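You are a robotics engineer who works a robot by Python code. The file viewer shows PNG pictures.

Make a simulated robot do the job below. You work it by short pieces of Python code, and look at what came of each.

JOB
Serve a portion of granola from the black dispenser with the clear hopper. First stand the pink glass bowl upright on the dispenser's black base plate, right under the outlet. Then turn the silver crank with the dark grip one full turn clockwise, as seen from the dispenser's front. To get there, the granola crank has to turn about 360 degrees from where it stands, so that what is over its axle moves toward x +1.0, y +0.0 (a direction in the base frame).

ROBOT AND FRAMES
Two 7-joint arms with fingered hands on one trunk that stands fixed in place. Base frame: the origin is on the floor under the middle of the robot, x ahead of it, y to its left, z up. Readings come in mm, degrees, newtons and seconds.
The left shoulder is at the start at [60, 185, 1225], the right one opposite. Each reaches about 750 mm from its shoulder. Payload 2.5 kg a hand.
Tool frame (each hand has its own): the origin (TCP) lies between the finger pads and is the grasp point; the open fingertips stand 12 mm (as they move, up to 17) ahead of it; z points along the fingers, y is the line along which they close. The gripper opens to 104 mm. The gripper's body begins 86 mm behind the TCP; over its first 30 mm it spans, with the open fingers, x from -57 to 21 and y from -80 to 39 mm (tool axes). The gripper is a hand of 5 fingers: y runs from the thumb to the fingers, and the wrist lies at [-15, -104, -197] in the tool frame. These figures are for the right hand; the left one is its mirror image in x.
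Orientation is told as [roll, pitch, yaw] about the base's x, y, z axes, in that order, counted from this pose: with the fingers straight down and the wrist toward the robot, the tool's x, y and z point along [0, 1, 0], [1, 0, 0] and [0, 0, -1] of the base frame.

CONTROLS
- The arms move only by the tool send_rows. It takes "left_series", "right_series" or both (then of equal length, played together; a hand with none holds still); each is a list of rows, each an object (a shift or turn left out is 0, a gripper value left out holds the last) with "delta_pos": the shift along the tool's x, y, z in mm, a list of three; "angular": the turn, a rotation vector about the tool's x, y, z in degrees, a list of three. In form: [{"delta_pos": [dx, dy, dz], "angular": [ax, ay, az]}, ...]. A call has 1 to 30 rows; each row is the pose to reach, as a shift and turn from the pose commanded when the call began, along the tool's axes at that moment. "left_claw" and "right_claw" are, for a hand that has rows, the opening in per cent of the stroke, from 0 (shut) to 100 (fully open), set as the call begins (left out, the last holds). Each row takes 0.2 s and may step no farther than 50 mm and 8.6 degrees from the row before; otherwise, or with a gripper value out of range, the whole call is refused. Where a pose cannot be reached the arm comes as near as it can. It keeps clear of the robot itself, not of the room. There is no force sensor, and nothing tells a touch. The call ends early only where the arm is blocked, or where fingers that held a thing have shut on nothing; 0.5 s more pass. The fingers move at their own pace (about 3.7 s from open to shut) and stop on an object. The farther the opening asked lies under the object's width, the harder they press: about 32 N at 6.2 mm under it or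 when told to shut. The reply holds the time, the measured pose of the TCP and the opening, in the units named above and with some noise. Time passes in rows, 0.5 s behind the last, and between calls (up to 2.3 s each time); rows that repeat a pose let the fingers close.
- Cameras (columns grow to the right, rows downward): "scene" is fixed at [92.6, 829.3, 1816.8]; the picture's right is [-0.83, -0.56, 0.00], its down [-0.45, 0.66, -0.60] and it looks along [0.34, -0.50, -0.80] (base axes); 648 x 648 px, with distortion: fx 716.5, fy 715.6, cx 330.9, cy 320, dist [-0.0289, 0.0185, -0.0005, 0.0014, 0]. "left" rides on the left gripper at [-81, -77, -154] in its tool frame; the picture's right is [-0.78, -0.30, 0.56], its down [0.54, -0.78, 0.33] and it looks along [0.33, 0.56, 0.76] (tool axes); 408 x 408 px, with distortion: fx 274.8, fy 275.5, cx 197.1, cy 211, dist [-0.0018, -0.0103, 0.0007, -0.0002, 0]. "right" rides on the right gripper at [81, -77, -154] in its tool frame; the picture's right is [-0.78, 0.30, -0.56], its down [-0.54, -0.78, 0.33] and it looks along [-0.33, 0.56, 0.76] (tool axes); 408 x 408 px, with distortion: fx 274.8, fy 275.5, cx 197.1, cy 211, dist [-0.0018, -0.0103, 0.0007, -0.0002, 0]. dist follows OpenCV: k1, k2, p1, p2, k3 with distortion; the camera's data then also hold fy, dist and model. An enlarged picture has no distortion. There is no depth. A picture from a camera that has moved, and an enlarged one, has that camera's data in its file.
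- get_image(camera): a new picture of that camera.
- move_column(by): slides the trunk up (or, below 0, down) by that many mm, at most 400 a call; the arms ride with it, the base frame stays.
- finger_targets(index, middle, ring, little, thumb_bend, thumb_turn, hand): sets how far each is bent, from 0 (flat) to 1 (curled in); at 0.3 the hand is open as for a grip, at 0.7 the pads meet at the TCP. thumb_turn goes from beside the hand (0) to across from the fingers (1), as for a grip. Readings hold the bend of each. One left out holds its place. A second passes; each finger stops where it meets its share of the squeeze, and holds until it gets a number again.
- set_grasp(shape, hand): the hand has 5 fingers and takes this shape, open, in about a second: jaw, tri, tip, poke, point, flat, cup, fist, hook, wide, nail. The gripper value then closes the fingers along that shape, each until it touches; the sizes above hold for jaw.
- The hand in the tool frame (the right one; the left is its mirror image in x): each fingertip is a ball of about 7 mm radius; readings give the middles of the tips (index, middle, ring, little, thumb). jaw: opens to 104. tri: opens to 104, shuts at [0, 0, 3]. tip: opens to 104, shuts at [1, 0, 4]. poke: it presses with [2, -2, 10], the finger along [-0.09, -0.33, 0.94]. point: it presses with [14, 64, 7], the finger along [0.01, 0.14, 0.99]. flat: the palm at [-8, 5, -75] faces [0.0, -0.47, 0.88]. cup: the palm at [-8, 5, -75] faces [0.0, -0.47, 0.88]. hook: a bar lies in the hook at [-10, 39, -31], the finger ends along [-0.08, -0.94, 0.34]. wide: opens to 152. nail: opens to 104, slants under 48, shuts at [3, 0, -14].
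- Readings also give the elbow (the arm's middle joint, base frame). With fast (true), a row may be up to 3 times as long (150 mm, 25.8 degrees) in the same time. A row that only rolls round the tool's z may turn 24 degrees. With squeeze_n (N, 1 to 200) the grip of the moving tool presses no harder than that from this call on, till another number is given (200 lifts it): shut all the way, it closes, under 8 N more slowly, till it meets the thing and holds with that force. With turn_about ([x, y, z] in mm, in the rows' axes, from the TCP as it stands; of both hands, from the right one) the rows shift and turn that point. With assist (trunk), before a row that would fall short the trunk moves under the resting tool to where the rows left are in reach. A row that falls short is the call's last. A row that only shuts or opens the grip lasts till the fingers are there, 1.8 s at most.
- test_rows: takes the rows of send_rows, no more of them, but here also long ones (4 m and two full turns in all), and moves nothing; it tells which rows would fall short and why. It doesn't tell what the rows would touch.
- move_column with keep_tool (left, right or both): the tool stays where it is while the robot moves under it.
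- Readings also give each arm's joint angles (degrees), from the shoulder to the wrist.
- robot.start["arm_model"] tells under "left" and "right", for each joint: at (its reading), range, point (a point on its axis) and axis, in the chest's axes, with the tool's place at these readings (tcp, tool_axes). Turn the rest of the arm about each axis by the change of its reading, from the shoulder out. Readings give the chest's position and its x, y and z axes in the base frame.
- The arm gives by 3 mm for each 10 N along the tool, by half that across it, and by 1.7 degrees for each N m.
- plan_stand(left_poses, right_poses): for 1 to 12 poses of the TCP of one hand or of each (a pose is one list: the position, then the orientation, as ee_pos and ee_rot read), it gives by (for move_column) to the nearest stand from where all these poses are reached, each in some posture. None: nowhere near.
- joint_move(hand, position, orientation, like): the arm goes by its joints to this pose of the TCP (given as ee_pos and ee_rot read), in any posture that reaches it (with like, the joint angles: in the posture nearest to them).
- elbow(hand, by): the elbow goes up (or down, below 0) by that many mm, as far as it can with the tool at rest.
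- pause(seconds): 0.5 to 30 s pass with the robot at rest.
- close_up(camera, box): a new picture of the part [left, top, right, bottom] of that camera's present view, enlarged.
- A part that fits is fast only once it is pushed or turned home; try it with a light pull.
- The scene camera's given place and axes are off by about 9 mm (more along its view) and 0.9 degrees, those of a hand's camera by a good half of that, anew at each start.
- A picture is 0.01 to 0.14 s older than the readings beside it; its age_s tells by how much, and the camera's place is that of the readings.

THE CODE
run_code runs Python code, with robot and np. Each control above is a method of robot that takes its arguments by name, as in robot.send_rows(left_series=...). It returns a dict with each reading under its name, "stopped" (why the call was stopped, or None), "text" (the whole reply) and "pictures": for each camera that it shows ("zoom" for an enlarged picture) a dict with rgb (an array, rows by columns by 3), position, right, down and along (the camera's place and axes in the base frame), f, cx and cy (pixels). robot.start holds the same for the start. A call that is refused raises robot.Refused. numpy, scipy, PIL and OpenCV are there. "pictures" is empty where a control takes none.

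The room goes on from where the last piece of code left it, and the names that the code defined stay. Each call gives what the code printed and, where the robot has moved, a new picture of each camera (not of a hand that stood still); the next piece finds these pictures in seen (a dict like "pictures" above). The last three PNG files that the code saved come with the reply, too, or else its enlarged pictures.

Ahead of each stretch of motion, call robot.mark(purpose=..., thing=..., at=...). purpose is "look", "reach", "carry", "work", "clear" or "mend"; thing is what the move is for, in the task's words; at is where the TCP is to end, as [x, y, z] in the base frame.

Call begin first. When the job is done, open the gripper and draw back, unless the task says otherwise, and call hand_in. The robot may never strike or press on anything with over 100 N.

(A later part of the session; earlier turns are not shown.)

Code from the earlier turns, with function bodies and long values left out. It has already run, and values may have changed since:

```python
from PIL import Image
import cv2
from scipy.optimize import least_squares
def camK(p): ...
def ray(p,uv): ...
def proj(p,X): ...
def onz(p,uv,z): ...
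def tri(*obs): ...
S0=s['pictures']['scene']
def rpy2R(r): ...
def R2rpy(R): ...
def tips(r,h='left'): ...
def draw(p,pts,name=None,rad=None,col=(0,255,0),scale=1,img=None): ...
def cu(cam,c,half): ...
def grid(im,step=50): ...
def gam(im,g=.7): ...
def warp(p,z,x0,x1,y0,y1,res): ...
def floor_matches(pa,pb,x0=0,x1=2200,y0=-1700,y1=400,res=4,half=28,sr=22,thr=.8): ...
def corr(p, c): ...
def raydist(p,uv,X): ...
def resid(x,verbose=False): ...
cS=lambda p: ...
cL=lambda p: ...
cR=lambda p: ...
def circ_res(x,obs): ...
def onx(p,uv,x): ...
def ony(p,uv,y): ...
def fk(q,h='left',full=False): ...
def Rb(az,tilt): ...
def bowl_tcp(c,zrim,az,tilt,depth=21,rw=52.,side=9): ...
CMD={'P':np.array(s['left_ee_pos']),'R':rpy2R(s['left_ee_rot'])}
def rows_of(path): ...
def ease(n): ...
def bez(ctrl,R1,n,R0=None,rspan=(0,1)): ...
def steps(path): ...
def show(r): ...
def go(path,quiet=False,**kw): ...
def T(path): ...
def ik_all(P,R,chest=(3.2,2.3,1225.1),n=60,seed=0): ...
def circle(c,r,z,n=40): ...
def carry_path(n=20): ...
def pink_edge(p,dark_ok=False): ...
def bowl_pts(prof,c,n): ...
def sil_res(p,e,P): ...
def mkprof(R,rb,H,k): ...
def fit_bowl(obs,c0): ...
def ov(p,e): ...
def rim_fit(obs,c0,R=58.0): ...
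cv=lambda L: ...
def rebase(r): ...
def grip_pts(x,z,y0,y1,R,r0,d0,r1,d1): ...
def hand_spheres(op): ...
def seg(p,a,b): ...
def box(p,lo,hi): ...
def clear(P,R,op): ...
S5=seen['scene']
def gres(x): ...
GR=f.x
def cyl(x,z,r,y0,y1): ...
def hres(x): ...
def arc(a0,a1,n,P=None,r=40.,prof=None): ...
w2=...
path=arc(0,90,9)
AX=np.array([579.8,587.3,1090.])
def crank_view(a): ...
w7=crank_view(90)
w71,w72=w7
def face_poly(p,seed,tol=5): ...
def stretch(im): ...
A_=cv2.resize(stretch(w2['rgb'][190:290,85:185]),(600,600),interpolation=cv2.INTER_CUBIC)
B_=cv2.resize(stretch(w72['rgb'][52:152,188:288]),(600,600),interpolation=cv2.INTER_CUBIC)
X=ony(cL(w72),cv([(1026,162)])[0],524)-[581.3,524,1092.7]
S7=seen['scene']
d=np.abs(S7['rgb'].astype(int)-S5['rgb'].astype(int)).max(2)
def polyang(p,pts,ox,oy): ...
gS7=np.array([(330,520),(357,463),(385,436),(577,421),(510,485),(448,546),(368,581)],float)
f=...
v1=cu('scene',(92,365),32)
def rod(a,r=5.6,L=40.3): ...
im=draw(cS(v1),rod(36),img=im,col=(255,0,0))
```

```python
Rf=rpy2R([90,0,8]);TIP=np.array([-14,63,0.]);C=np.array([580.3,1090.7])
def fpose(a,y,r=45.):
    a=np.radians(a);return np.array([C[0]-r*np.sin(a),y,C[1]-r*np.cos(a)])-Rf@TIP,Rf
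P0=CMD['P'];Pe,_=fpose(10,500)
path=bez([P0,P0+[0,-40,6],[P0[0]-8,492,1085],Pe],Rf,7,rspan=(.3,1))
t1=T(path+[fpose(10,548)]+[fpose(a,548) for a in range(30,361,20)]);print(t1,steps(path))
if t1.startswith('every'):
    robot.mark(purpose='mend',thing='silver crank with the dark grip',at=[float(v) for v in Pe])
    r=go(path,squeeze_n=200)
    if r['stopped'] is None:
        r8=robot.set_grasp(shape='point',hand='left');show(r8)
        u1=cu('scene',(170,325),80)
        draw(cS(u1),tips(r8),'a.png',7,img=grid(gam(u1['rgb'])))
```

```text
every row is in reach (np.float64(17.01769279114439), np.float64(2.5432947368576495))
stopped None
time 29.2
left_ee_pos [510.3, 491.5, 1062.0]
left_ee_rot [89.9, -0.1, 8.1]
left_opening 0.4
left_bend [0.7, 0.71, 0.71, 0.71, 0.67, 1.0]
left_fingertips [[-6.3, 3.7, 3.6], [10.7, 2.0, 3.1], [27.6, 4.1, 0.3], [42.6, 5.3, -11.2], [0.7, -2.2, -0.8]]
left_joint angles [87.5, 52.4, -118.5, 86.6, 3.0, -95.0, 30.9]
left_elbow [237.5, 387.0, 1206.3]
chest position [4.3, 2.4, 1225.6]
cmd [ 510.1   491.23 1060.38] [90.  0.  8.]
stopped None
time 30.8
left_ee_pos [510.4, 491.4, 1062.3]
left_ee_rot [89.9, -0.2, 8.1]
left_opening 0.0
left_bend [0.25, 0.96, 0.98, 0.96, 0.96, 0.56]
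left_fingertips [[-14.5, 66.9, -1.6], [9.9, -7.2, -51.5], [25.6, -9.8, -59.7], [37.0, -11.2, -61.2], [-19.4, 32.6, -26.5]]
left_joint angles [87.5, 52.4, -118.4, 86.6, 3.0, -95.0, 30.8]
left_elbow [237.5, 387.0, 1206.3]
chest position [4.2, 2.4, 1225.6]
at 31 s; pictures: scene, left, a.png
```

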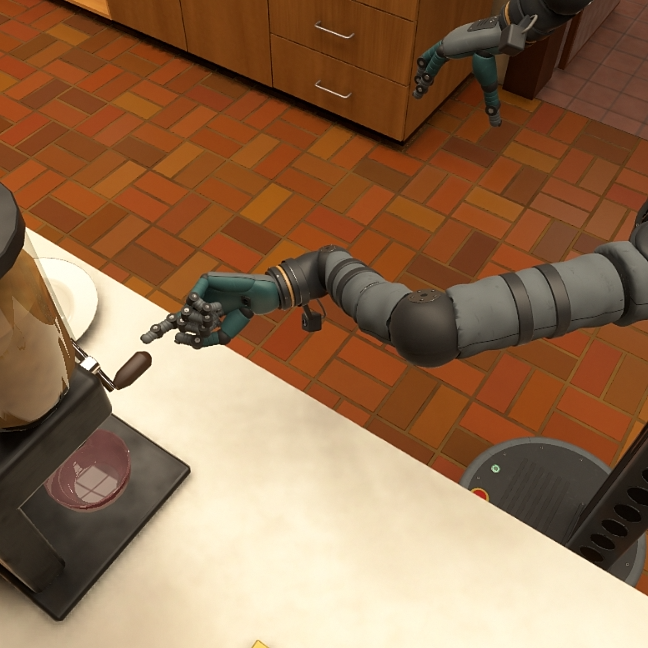

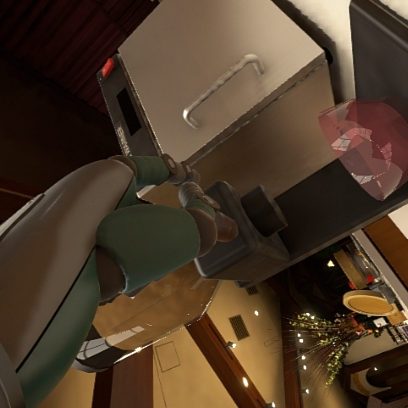

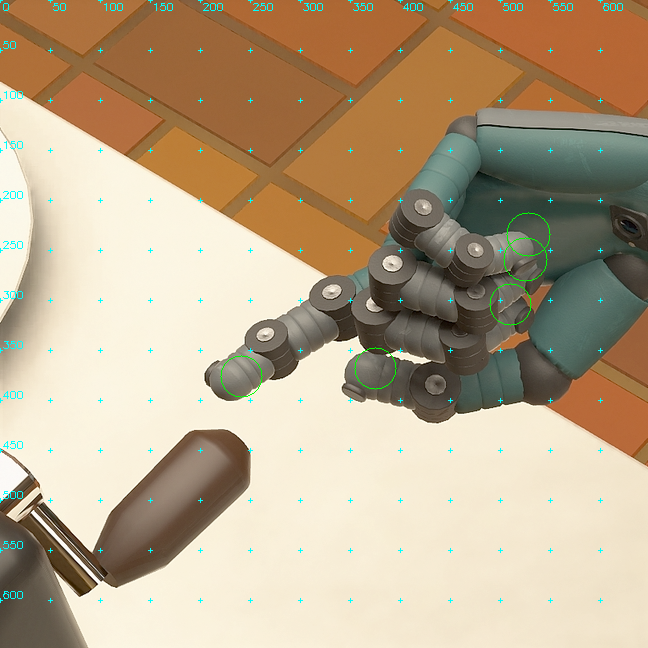

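```python
Pm=np.array(r8['left_ee_pos']);Rm=rpy2R(r8['left_ee_rot'])
off=onz(cS(u1),(233,378),tips(r8)[0][2])-tips(r8)[0];print(off)
parts={}
for nm,u,x,rad in [('tip',(233,378),-14.5,7),('dip',(272,350),-13,8.5),('pip',(338,307),-12,9.5),('mid pip',(379,321),6,11.5),('ring pip',(397,279),24,11),('thumb',(371,374),-19.4,8),('nail',(352,392),-20,4),('thumb ip',(436,395),-22,11)]:
    X=Rm.T@(onz(cS(u1),u,Pm[2]+x)-off-Pm);parts[nm]=(X,rad);print(nm,X)
TIP=np.array([-14.5,66.5,-1.5])
def knob_d(p,c):
    rho=np.hypot(p[0]-c[0],p[2]-c[1]);prof=[(0,523),(6,523),(12,529),(12,567),(6,582)]
    return min(seg(np.array([[rho,p[1]]]),a,b)[0] for a,b in zip(prof,prof[1:]))
for yaw in (8,15,20):
  for yy in (542,546,550):
    R=rpy2R([90,0,yaw]);P=np.array([0,yy,0])-R@TIP
    print(yaw,yy,{nm:round(float(min(knob_d(P+R@X,19*np.array([np.cos(t),np.sin(t)]))-rad for t in np.linspace(0,6.28,36))),1) for nm,(X,rad) in parts.items()})
rebase(r8)
for yaw in (15,20):
    Rf=rpy2R([90,0,yaw]);print(T([fpose(10,546)]+[fpose(a,546) for a in range(30,361,15)]))
```

```text
[1.59 1.88 0.  ]
tip [-14.74  67.04  -1.72]
dip [-13.24  61.38 -15.95]
pip [-12.25  51.55 -39.77]
mid pip [  5.85  26.61 -30.8 ]
ring pip [ 23.86  20.93 -37.16]
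thumb [-19.55  30.78 -25.75]
nail [-20.14  32.6  -17.23]
thumb ip [-22.08   8.65 -29.55]
8 542 {'tip': -0.6, 'dip': -4.3, 'pip': 11.7, 'mid pip': 10.8, 'ring pip': 26.6, 'thumb': 4.5, 'nail': 1.9, 'thumb ip': 21.4}
8 546 {'tip': -0.6, 'dip': -4.8, 'pip': 7.8, 'mid pip': 8.0, 'ring pip': 23.8, 'thumb': 1.5, 'nail': -0.9, 'thumb ip': 18.7}
8 550 {'tip': -0.6, 'dip': -4.8, 'pip': 3.9, 'mid pip': 5.1, 'ring pip': 21.1, 'thumb': -1.3, 'nail': -2.9, 'thumb ip': 16.3}
15 542 {'tip': -0.6, 'dip': -2.8, 'pip': 13.7, 'mid pip': 11.6, 'ring pip': 27.2, 'thumb': 6.2, 'nail': 2.6, 'thumb ip': 22.5}
15 546 {'tip': -0.6, 'dip': -3.2, 'pip': 10.0, 'mid pip': 8.3, 'ring pip': 24.4, 'thumb': 2.4, 'nail': -0.2, 'thumb ip': 19.7}
15 550 {'tip': -0.6, 'dip': -3.2, 'pip': 6.4, 'mid pip': 5.3, 'ring pip': 21.6, 'thumb': -1.1, 'nail': -3.1, 'thumb ip': 16.8}
20 542 {'tip': -0.6, 'dip': -2.3, 'pip': 15.0, 'mid pip': 12.5, 'ring pip': 27.6, 'thumb': 8.0, 'nail': 3.7, 'thumb ip': 23.0}
20 546 {'tip': -0.6, 'dip': -2.8, 'pip': 11.4, 'mid pip': 8.9, 'ring pip': 24.6, 'thumb': 4.0, 'nail': 0.0, 'thumb ip': 19.9}
20 550 {'tip': -0.6, 'dip': -2.8, 'pip': 8.1, 'mid pip': 5.4, 'ring pip': 21.7, 'thumb': 0.1, 'nail': -2.9, 'thumb ip': 17.0}
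every row is in reach
every row is in reach
at 31 s; pictures: scene
```

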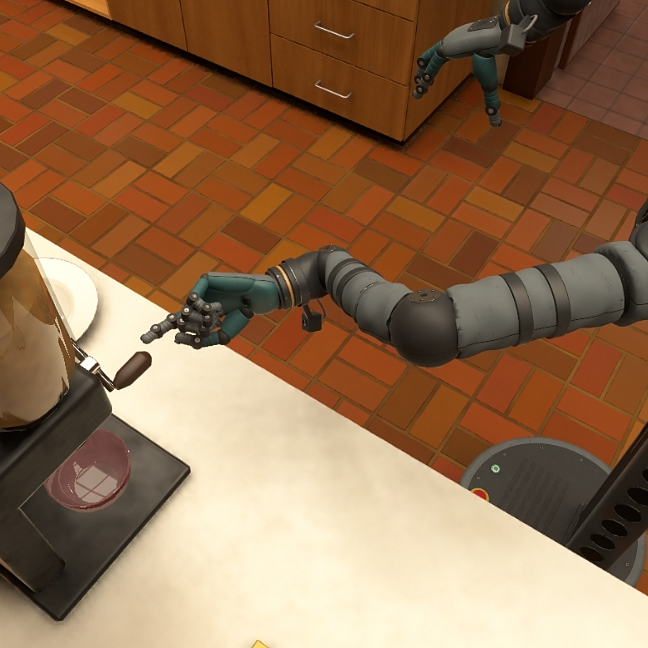

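```python
Rf=rpy2R([90,0,17]);YF=543.
tip0=Pm+Rm@TIP
Pi,_=fpose(8,YF);tip1=Pi+Rf@TIP
ins=[(p-R@TIP,R) for p,R in bez([tip0,[tip1[0]+1,520,tip1[2]],tip1],Rf,5,rspan=(0,.7))]
path=ins+[fpose(8+(112-8)*t,YF) for t in ease(11)]
t1=T(path);print(t1,steps(path))
if t1.startswith('every'):
    robot.mark(purpose='work',thing='silver crank with the dark grip',at=[float(v) for v in path[-1][0]])
    r9=go(path)
    w9=crank_view(135)
    t_=tips(r9)[0];print('tip',t_,np.degrees(np.arctan2(C[0]-t_[0],C[1]-t_[2])),np.hypot(C[0]-t_[0],C[1]-t_[2]))
```

```text
every row is in reach (np.float64(11.592182522794667), np.float64(3.930244726720756))
stopped None
time 34.5
left_ee_pos [473.1, 523.8, 1122.4]
left_ee_rot [90.1, 0.3, 16.9]
left_opening 95.7
left_bend [0.31, 1.0, 1.0, 1.0, 0.98, 0.87]
left_fingertips [[-11.8, 59.7, 1.5], [9.8, -7.6, -56.9], [23.9, -10.6, -62.7], [37.0, -9.0, -67.2], [-17.7, 31.7, -27.1]]
left_joint angles [95.8, 59.3, -116.7, 91.5, 6.6, -100.0, 21.9]
left_elbow [214.0, 406.4, 1234.9]
chest position [4.3, 2.8, 1226.7]
cmd [ 474.54  524.99 1122.06] [90.  0. 17.]
tip [ 529.72  542.59 1110.29] 111.17189473127301 54.241389997321015
at 34 s; pictures: scene, left, a.png
```

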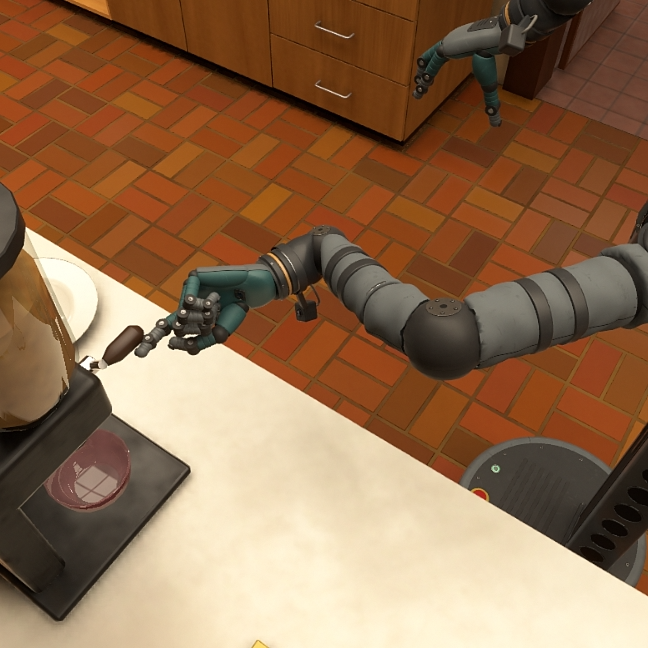

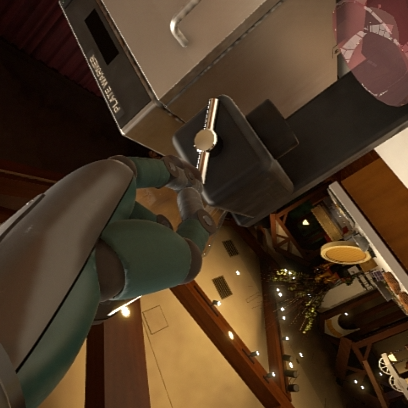

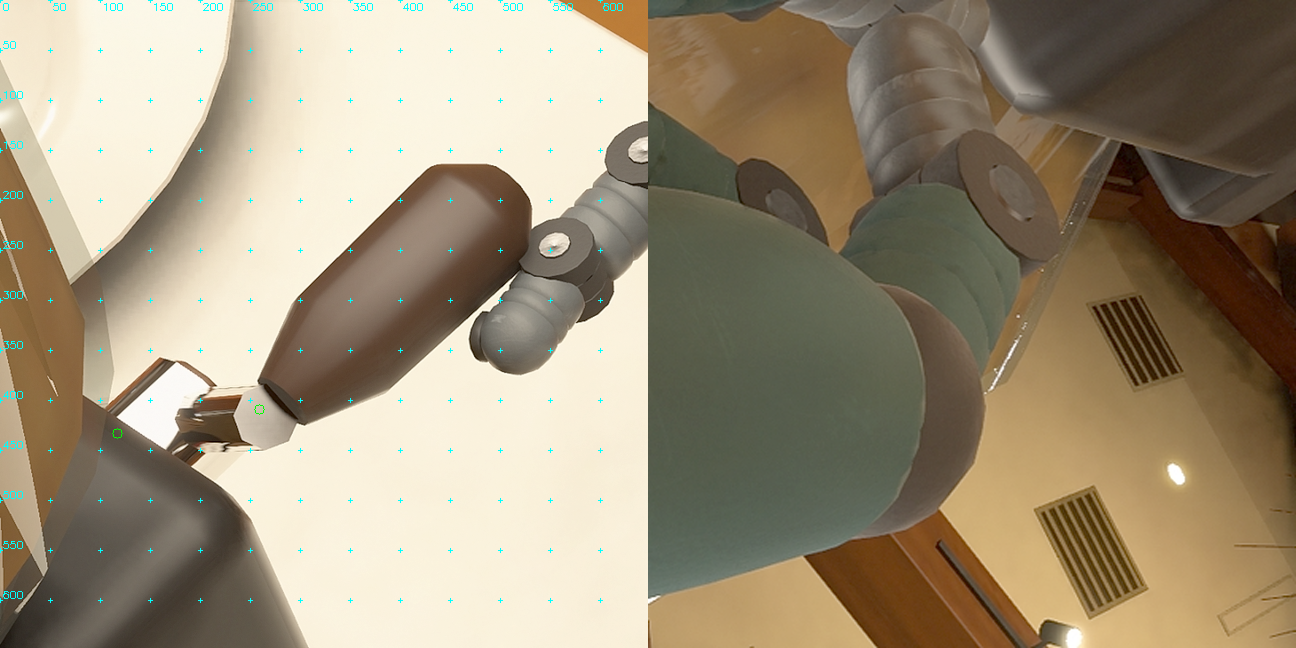

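```python
x1=cu('left',(205,145),52);x2=cu('scene',(85,470),55);x3=cu('left',(355,52),52)
Image.fromarray(np.hstack([cv2.resize(draw(cL(x1),tips(r9)[:1],rad=7,img=grid(gam(x1['rgb']))),(648,648),interpolation=cv2.INTER_CUBIC),gam(x2['rgb'])])).save('a.png')
X=ony(cS(w9[0]),(265,416),587.3)-AX;print(X,np.degrees(np.arctan2(-X[0],-X[2])),np.linalg.norm(X))
X=ony(cS(w9[0]),(520,330),542.6)-AX;print('tip seen',X,np.degrees(np.arctan2(-X[0],-X[2])),np.hypot(X[0],X[2]))
print(r9['text'])
```

```text
[-29.7    0.    27.28] 132.5636591620835 40.328968058839635
tip seen [-46.35 -44.7   15.2 ] 108.15849699273984 48.77929616627551
time: 34.5
left_ee_pos: [473.1, 523.8, 1122.4]
left_ee_rot: [90.1, 0.3, 16.9]
left_opening: 95.7
left_shape: point
left_bend: [0.31, 1.0, 1.0, 1.0, 0.98, 0.87]
left_fingertips: [[-11.8, 59.7, 1.5], [9.8, -7.6, -56.9], [23.9, -10.6, -62.7], [37.0, -9.0, -67.2], [-17.7, 31.7, -27.1]]
left_joint angles: [95.8, 59.3, -116.7, 91.5, 6.6, -100.0, 21.9]
left_elbow: [214.0, 406.4, 1234.9]
right_ee_pos: [403.4, 19.8, 1195.6]
right_ee_rot: [0.0, 0.1, 0.0]
right_opening: 104.0
right_shape: jaw
right_bend: [0.3, 0.3, 0.3, 0.3, 0.3, 0.97]
right_fingertips: [[6.8, 58.2, 3.2], [-10.9, 58.4, 4.2], [-28.0, 59.5, -0.3], [-42.4, 57.4, -19.0], [-0.3, -58.8, 2.0]]
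right_joint angles: [121.9, 18.5, -86.0, 106.8, -94.0, 93.6, -92.0]
right_elbow: [280.9, -253.6, 1368.4]
left joints allow a turn about the tool's z of: [90.0, -90.0]
trunk travel left (down, up): [-781.0, 69.0]
chest position: [4.3, 2.8, 1226.7]
chest axes: [[1.0, 0.0002, -0.003], [-0.0002, 1.0, -0.0018], [0.003, 0.0018, 1.0]]
at 35 s; pictures: a.png
```

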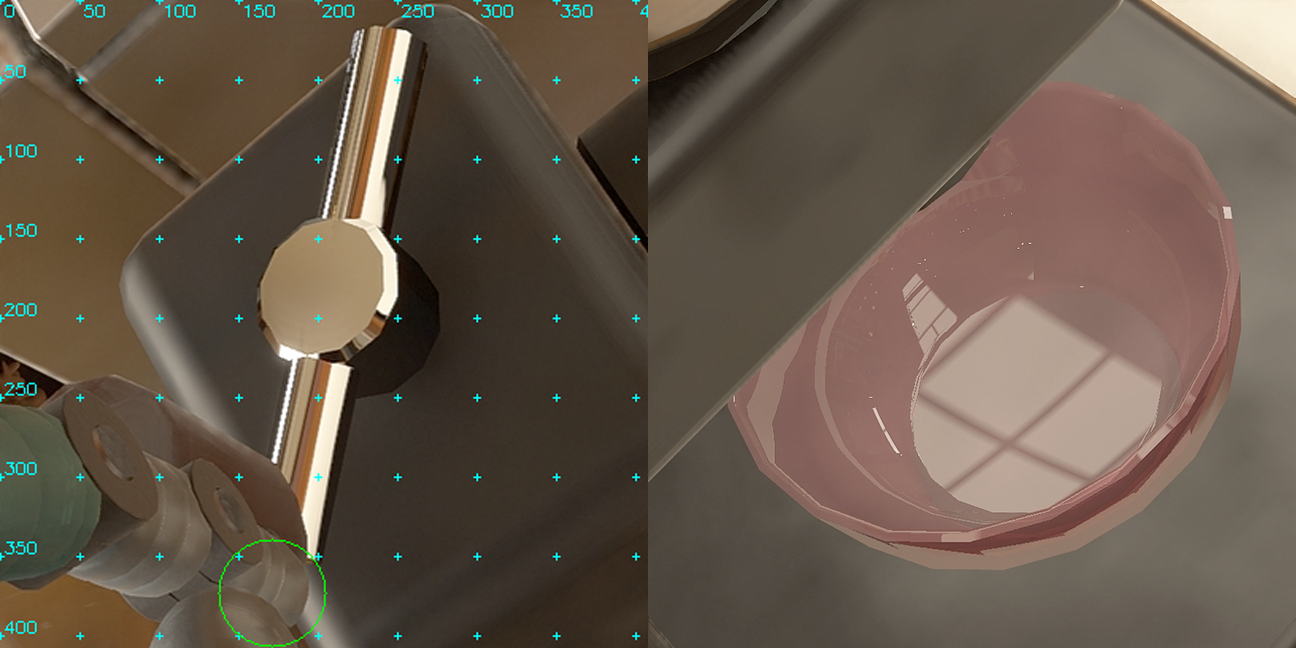

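```python
print('hub',ony(cL(x1),(203,181),579))
rebase(r9);TIP=np.array([-14,62.5,.3])
t_=CMD['P']+CMD['R']@TIP;a0=np.degrees(np.arctan2(C[0]-t_[0],C[1]-t_[2]));ra=np.hypot(C[0]-t_[0],C[1]-t_[2]);print(a0,ra)
v=np.minimum(1,np.minimum(np.arange(1,25),np.arange(24,0,-1))/4);tt=np.cumsum(v)/v.sum()
path=[fpose(a0+(338-a0)*t,YF,44+(ra-44)*max(0,1-(i+1)/4)) for i,t in enumerate(tt)]
t1=T(path);print(t1,steps(path))
if t1.startswith('every'):
    robot.mark(purpose='work',thing='silver crank with the dark grip',at=[float(v) for v in path[-1][0]])
    r10=go(path)
    w10=cu('scene',(112,350),50);y2=cu('scene',(85,470),55)
    Image.fromarray(np.hstack([draw(cS(w10),[AX+[0,0,40.3]],rad=1,img=grid(gam(w10['rgb']))),gam(y2['rgb'])])).save('a.png')
```

```text
hub [ 581.52  579.   1092.08]
110.06534270444119 50.63805016937123
every row is in reach (np.float64(8.639226130433634), np.float64(0.3317413324360823))
stopped None
time 40.1
left_ee_pos [539.1, 525.1, 1063.0]
left_ee_rot [90.3, -0.3, 16.8]
left_opening 0.0
left_bend [0.28, 1.0, 1.0, 1.0, 0.98, 0.87]
left_fingertips [[-14.5, 63.1, 0.6], [9.8, -7.6, -56.9], [23.9, -10.6, -62.7], [37.0, -9.0, -67.2], [-17.7, 31.7, -27.1]]
left_joint angles [84.6, 42.4, -116.5, 62.0, 9.7, -88.1, 28.7]
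left_elbow [270.0, 354.0, 1198.3]
chest position [5.3, 2.1, 1226.2]
cmd [ 537.1   524.44 1063.9 ] [90.  0. 17.]
at 40 s; pictures: scene, left, a.png
```

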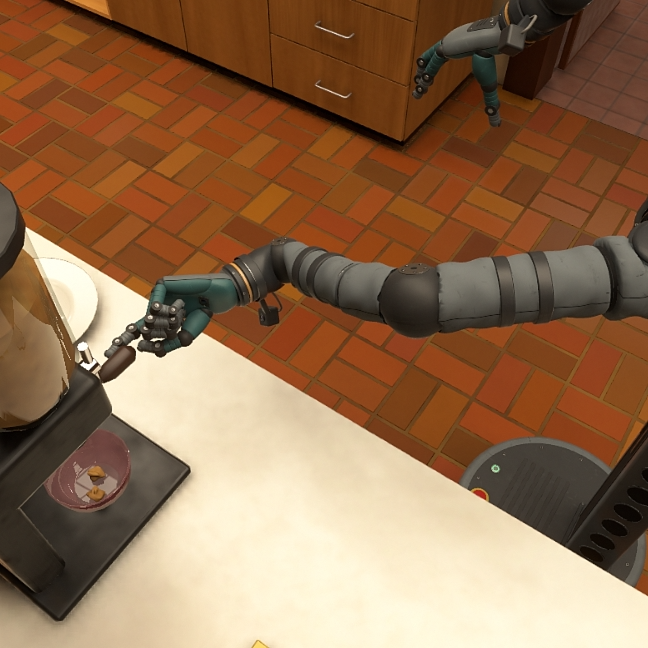

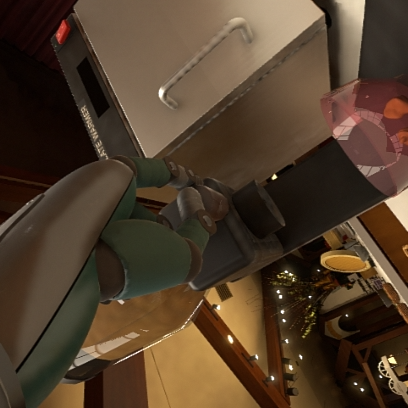

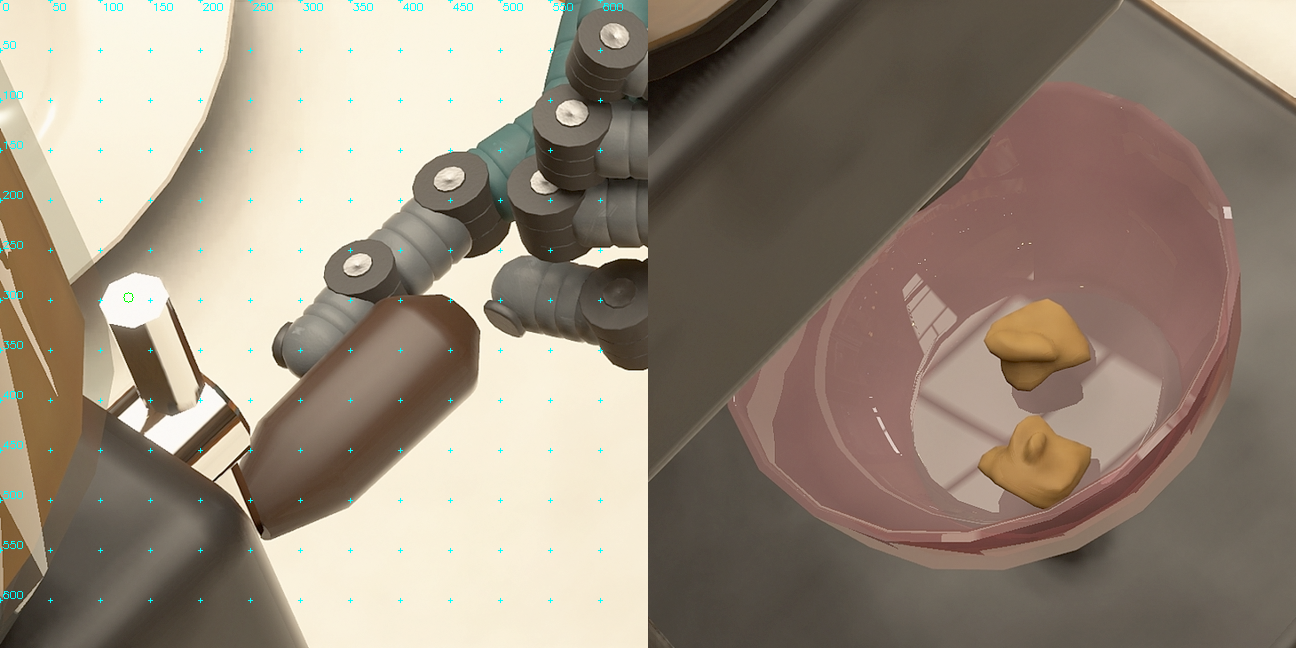

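```python
X=onz(cS(w10),(134,300),AX[2]+40.3)-AX;print('angle',360+np.degrees(np.arctan2(X[0],X[2])))
path=[fpose(a,YF,44) for a in (341,344,344.5)]
robot.mark(purpose='work',thing='silver crank with the dark grip',at=[float(v) for v in path[-1][0]])
r=go(path,quiet=True)
w11=cu('scene',(112,350),50)
P0=CMD['P'];Pend=np.array([480,455,1085.])
path=bez([P0,P0+[12,-12,3],P0+[5,-65,6],Pend],Rf,9)
path=[(p,R) for (p,_),(_,R) in zip(path,bez([P0,Pend],rpy2R([85,0,0]),9,rspan=(.35,1)))]
print([(p+R@TIP).round() for p,R in path])
t1=T(path);print(t1,steps(path))
if t1.startswith('every'):
    robot.mark(purpose='clear',thing='silver crank with the dark grip',at=[float(v) for v in Pend])
    r=go(path)
    r11=robot.set_grasp(shape='jaw',hand='left');print(r11['left_opening'],tips(r11))
w12=cu('scene',(112,350),50);y3=cu('scene',(100,500),125)
Image.fromarray(np.hstack([draw(cS(w12),[AX+[0,0,40.3]],rad=1,img=grid(gam(w12['rgb']))),gam(y3['rgb'])])).save('a.png')
```

```text
angle 358.0944753506101
[array([ 593.,  542., 1049.]), array([ 595.,  537., 1049.]), array([ 597.,  528., 1051.]), array([ 596.,  512., 1053.]), array([ 589.,  491., 1056.]), array([ 576.,  473., 1061.]), array([ 561.,  461., 1066.]), array([ 548.,  456., 1070.]), array([ 542.,  454., 1071.])]
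every row is in reach (np.float64(19.252624008514168), np.float64(4.732543598834287))
stopped None
time 43.1
left_ee_pos [482.1, 455.3, 1084.5]
left_ee_rot [85.0, -0.2, -0.3]
left_opening 96.0
left_bend [0.29, 1.0, 1.0, 1.0, 0.98, 0.87]
left_fingertips [[-13.9, 62.0, -0.2], [9.8, -7.6, -56.9], [23.9, -10.6, -62.7], [37.0, -9.0, -67.2], [-17.7, 31.7, -27.1]]
left_joint angles [94.7, 62.2, -119.5, 108.9, 1.2, -97.7, 28.7]
left_elbow [203.9, 416.9, 1224.1]
chest position [4.5, 2.6, 1225.1]
cmd [ 480.  455. 1085.] [85.  0. -0.]
95.6 [[ 540.62  458.38 1078.44]
 [ 535.19  461.51 1094.93]
 [ 531.46  459.69 1111.03]
 [ 529.31  446.61 1129.32]
 [ 430.81  459.66 1082.77]]
at 44 s; pictures: scene, left, a.png
```

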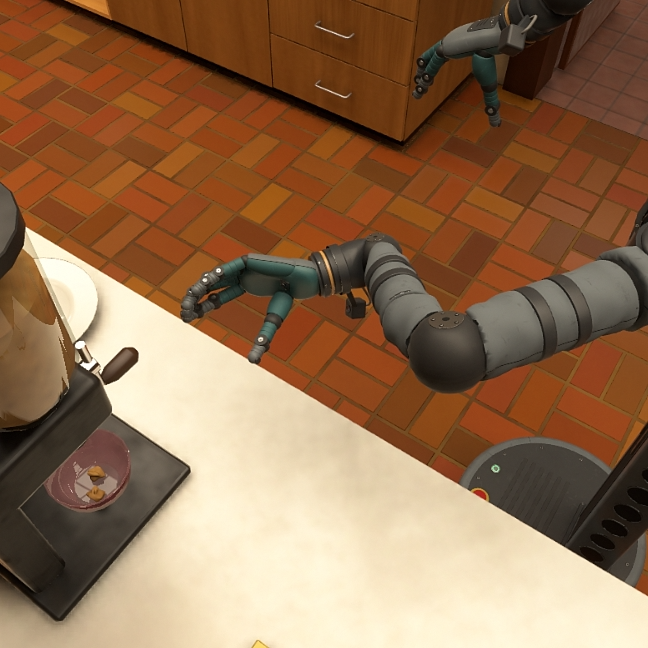

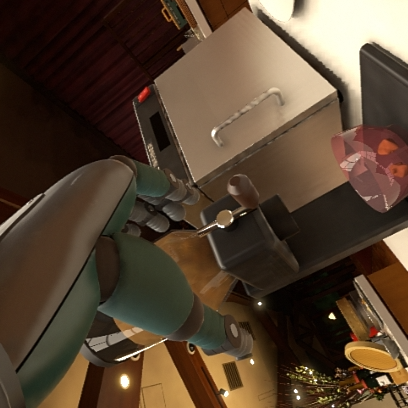

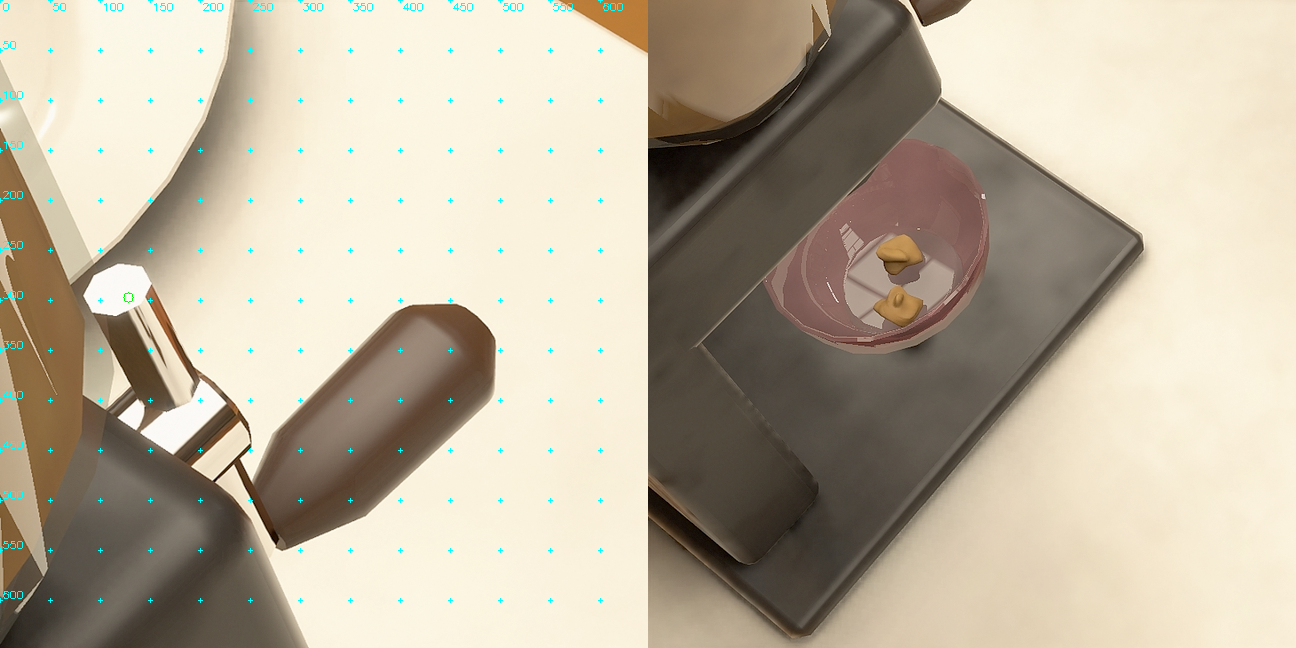

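```python
X=onz(cS(w12),(118,289),AX[2]+40.2)-AX;print('angle',360+np.degrees(np.arctan2(X[0],X[2])))
f1=cu('left',(330,150),78);Sf=robot.get_image(camera='scene')['pictures']['scene']
d=np.abs(Sf['rgb'].astype(int)-S0['rgb'].astype(int)).max(2)
Image.fromarray(np.hstack([cv2.resize(gam(f1['rgb']),(648,648),interpolation=cv2.INTER_CUBIC),np.dstack([np.clip(d*3,0,255).astype(np.uint8)]*3)])).save('a.png')
```

```text
angle 364.0551914830459
at 44 s; pictures: a.png
```

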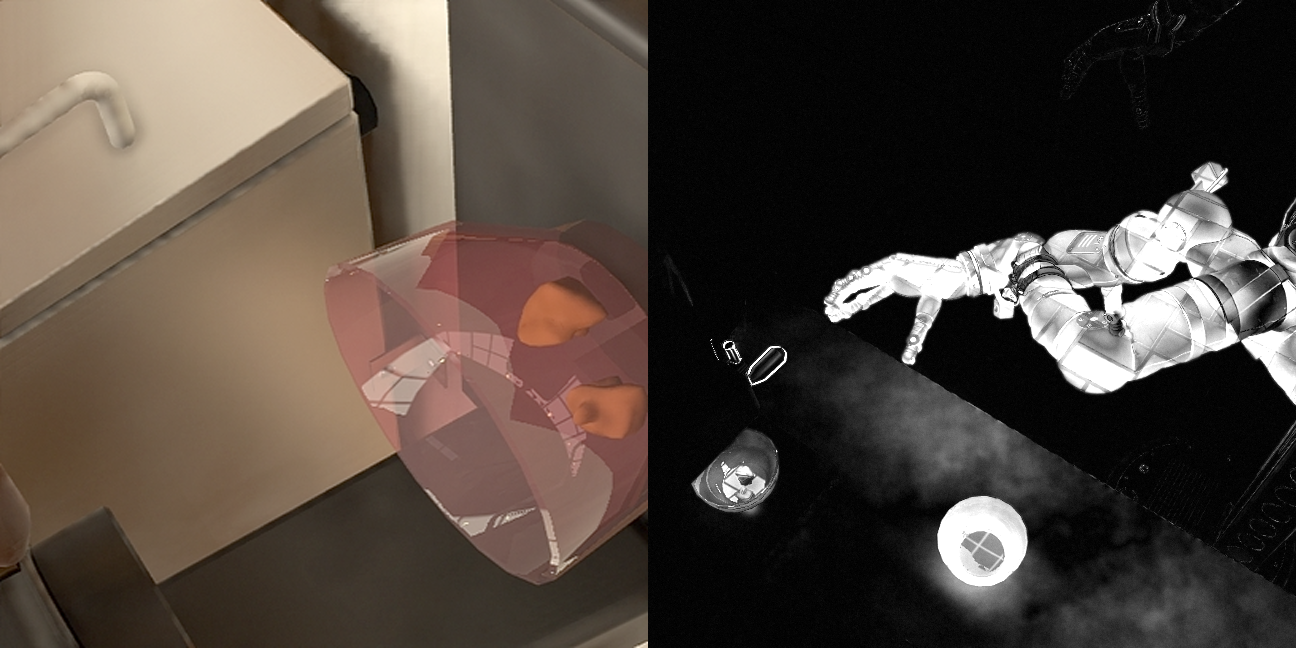

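Request:
hand_in()

```text
Handed in.
```

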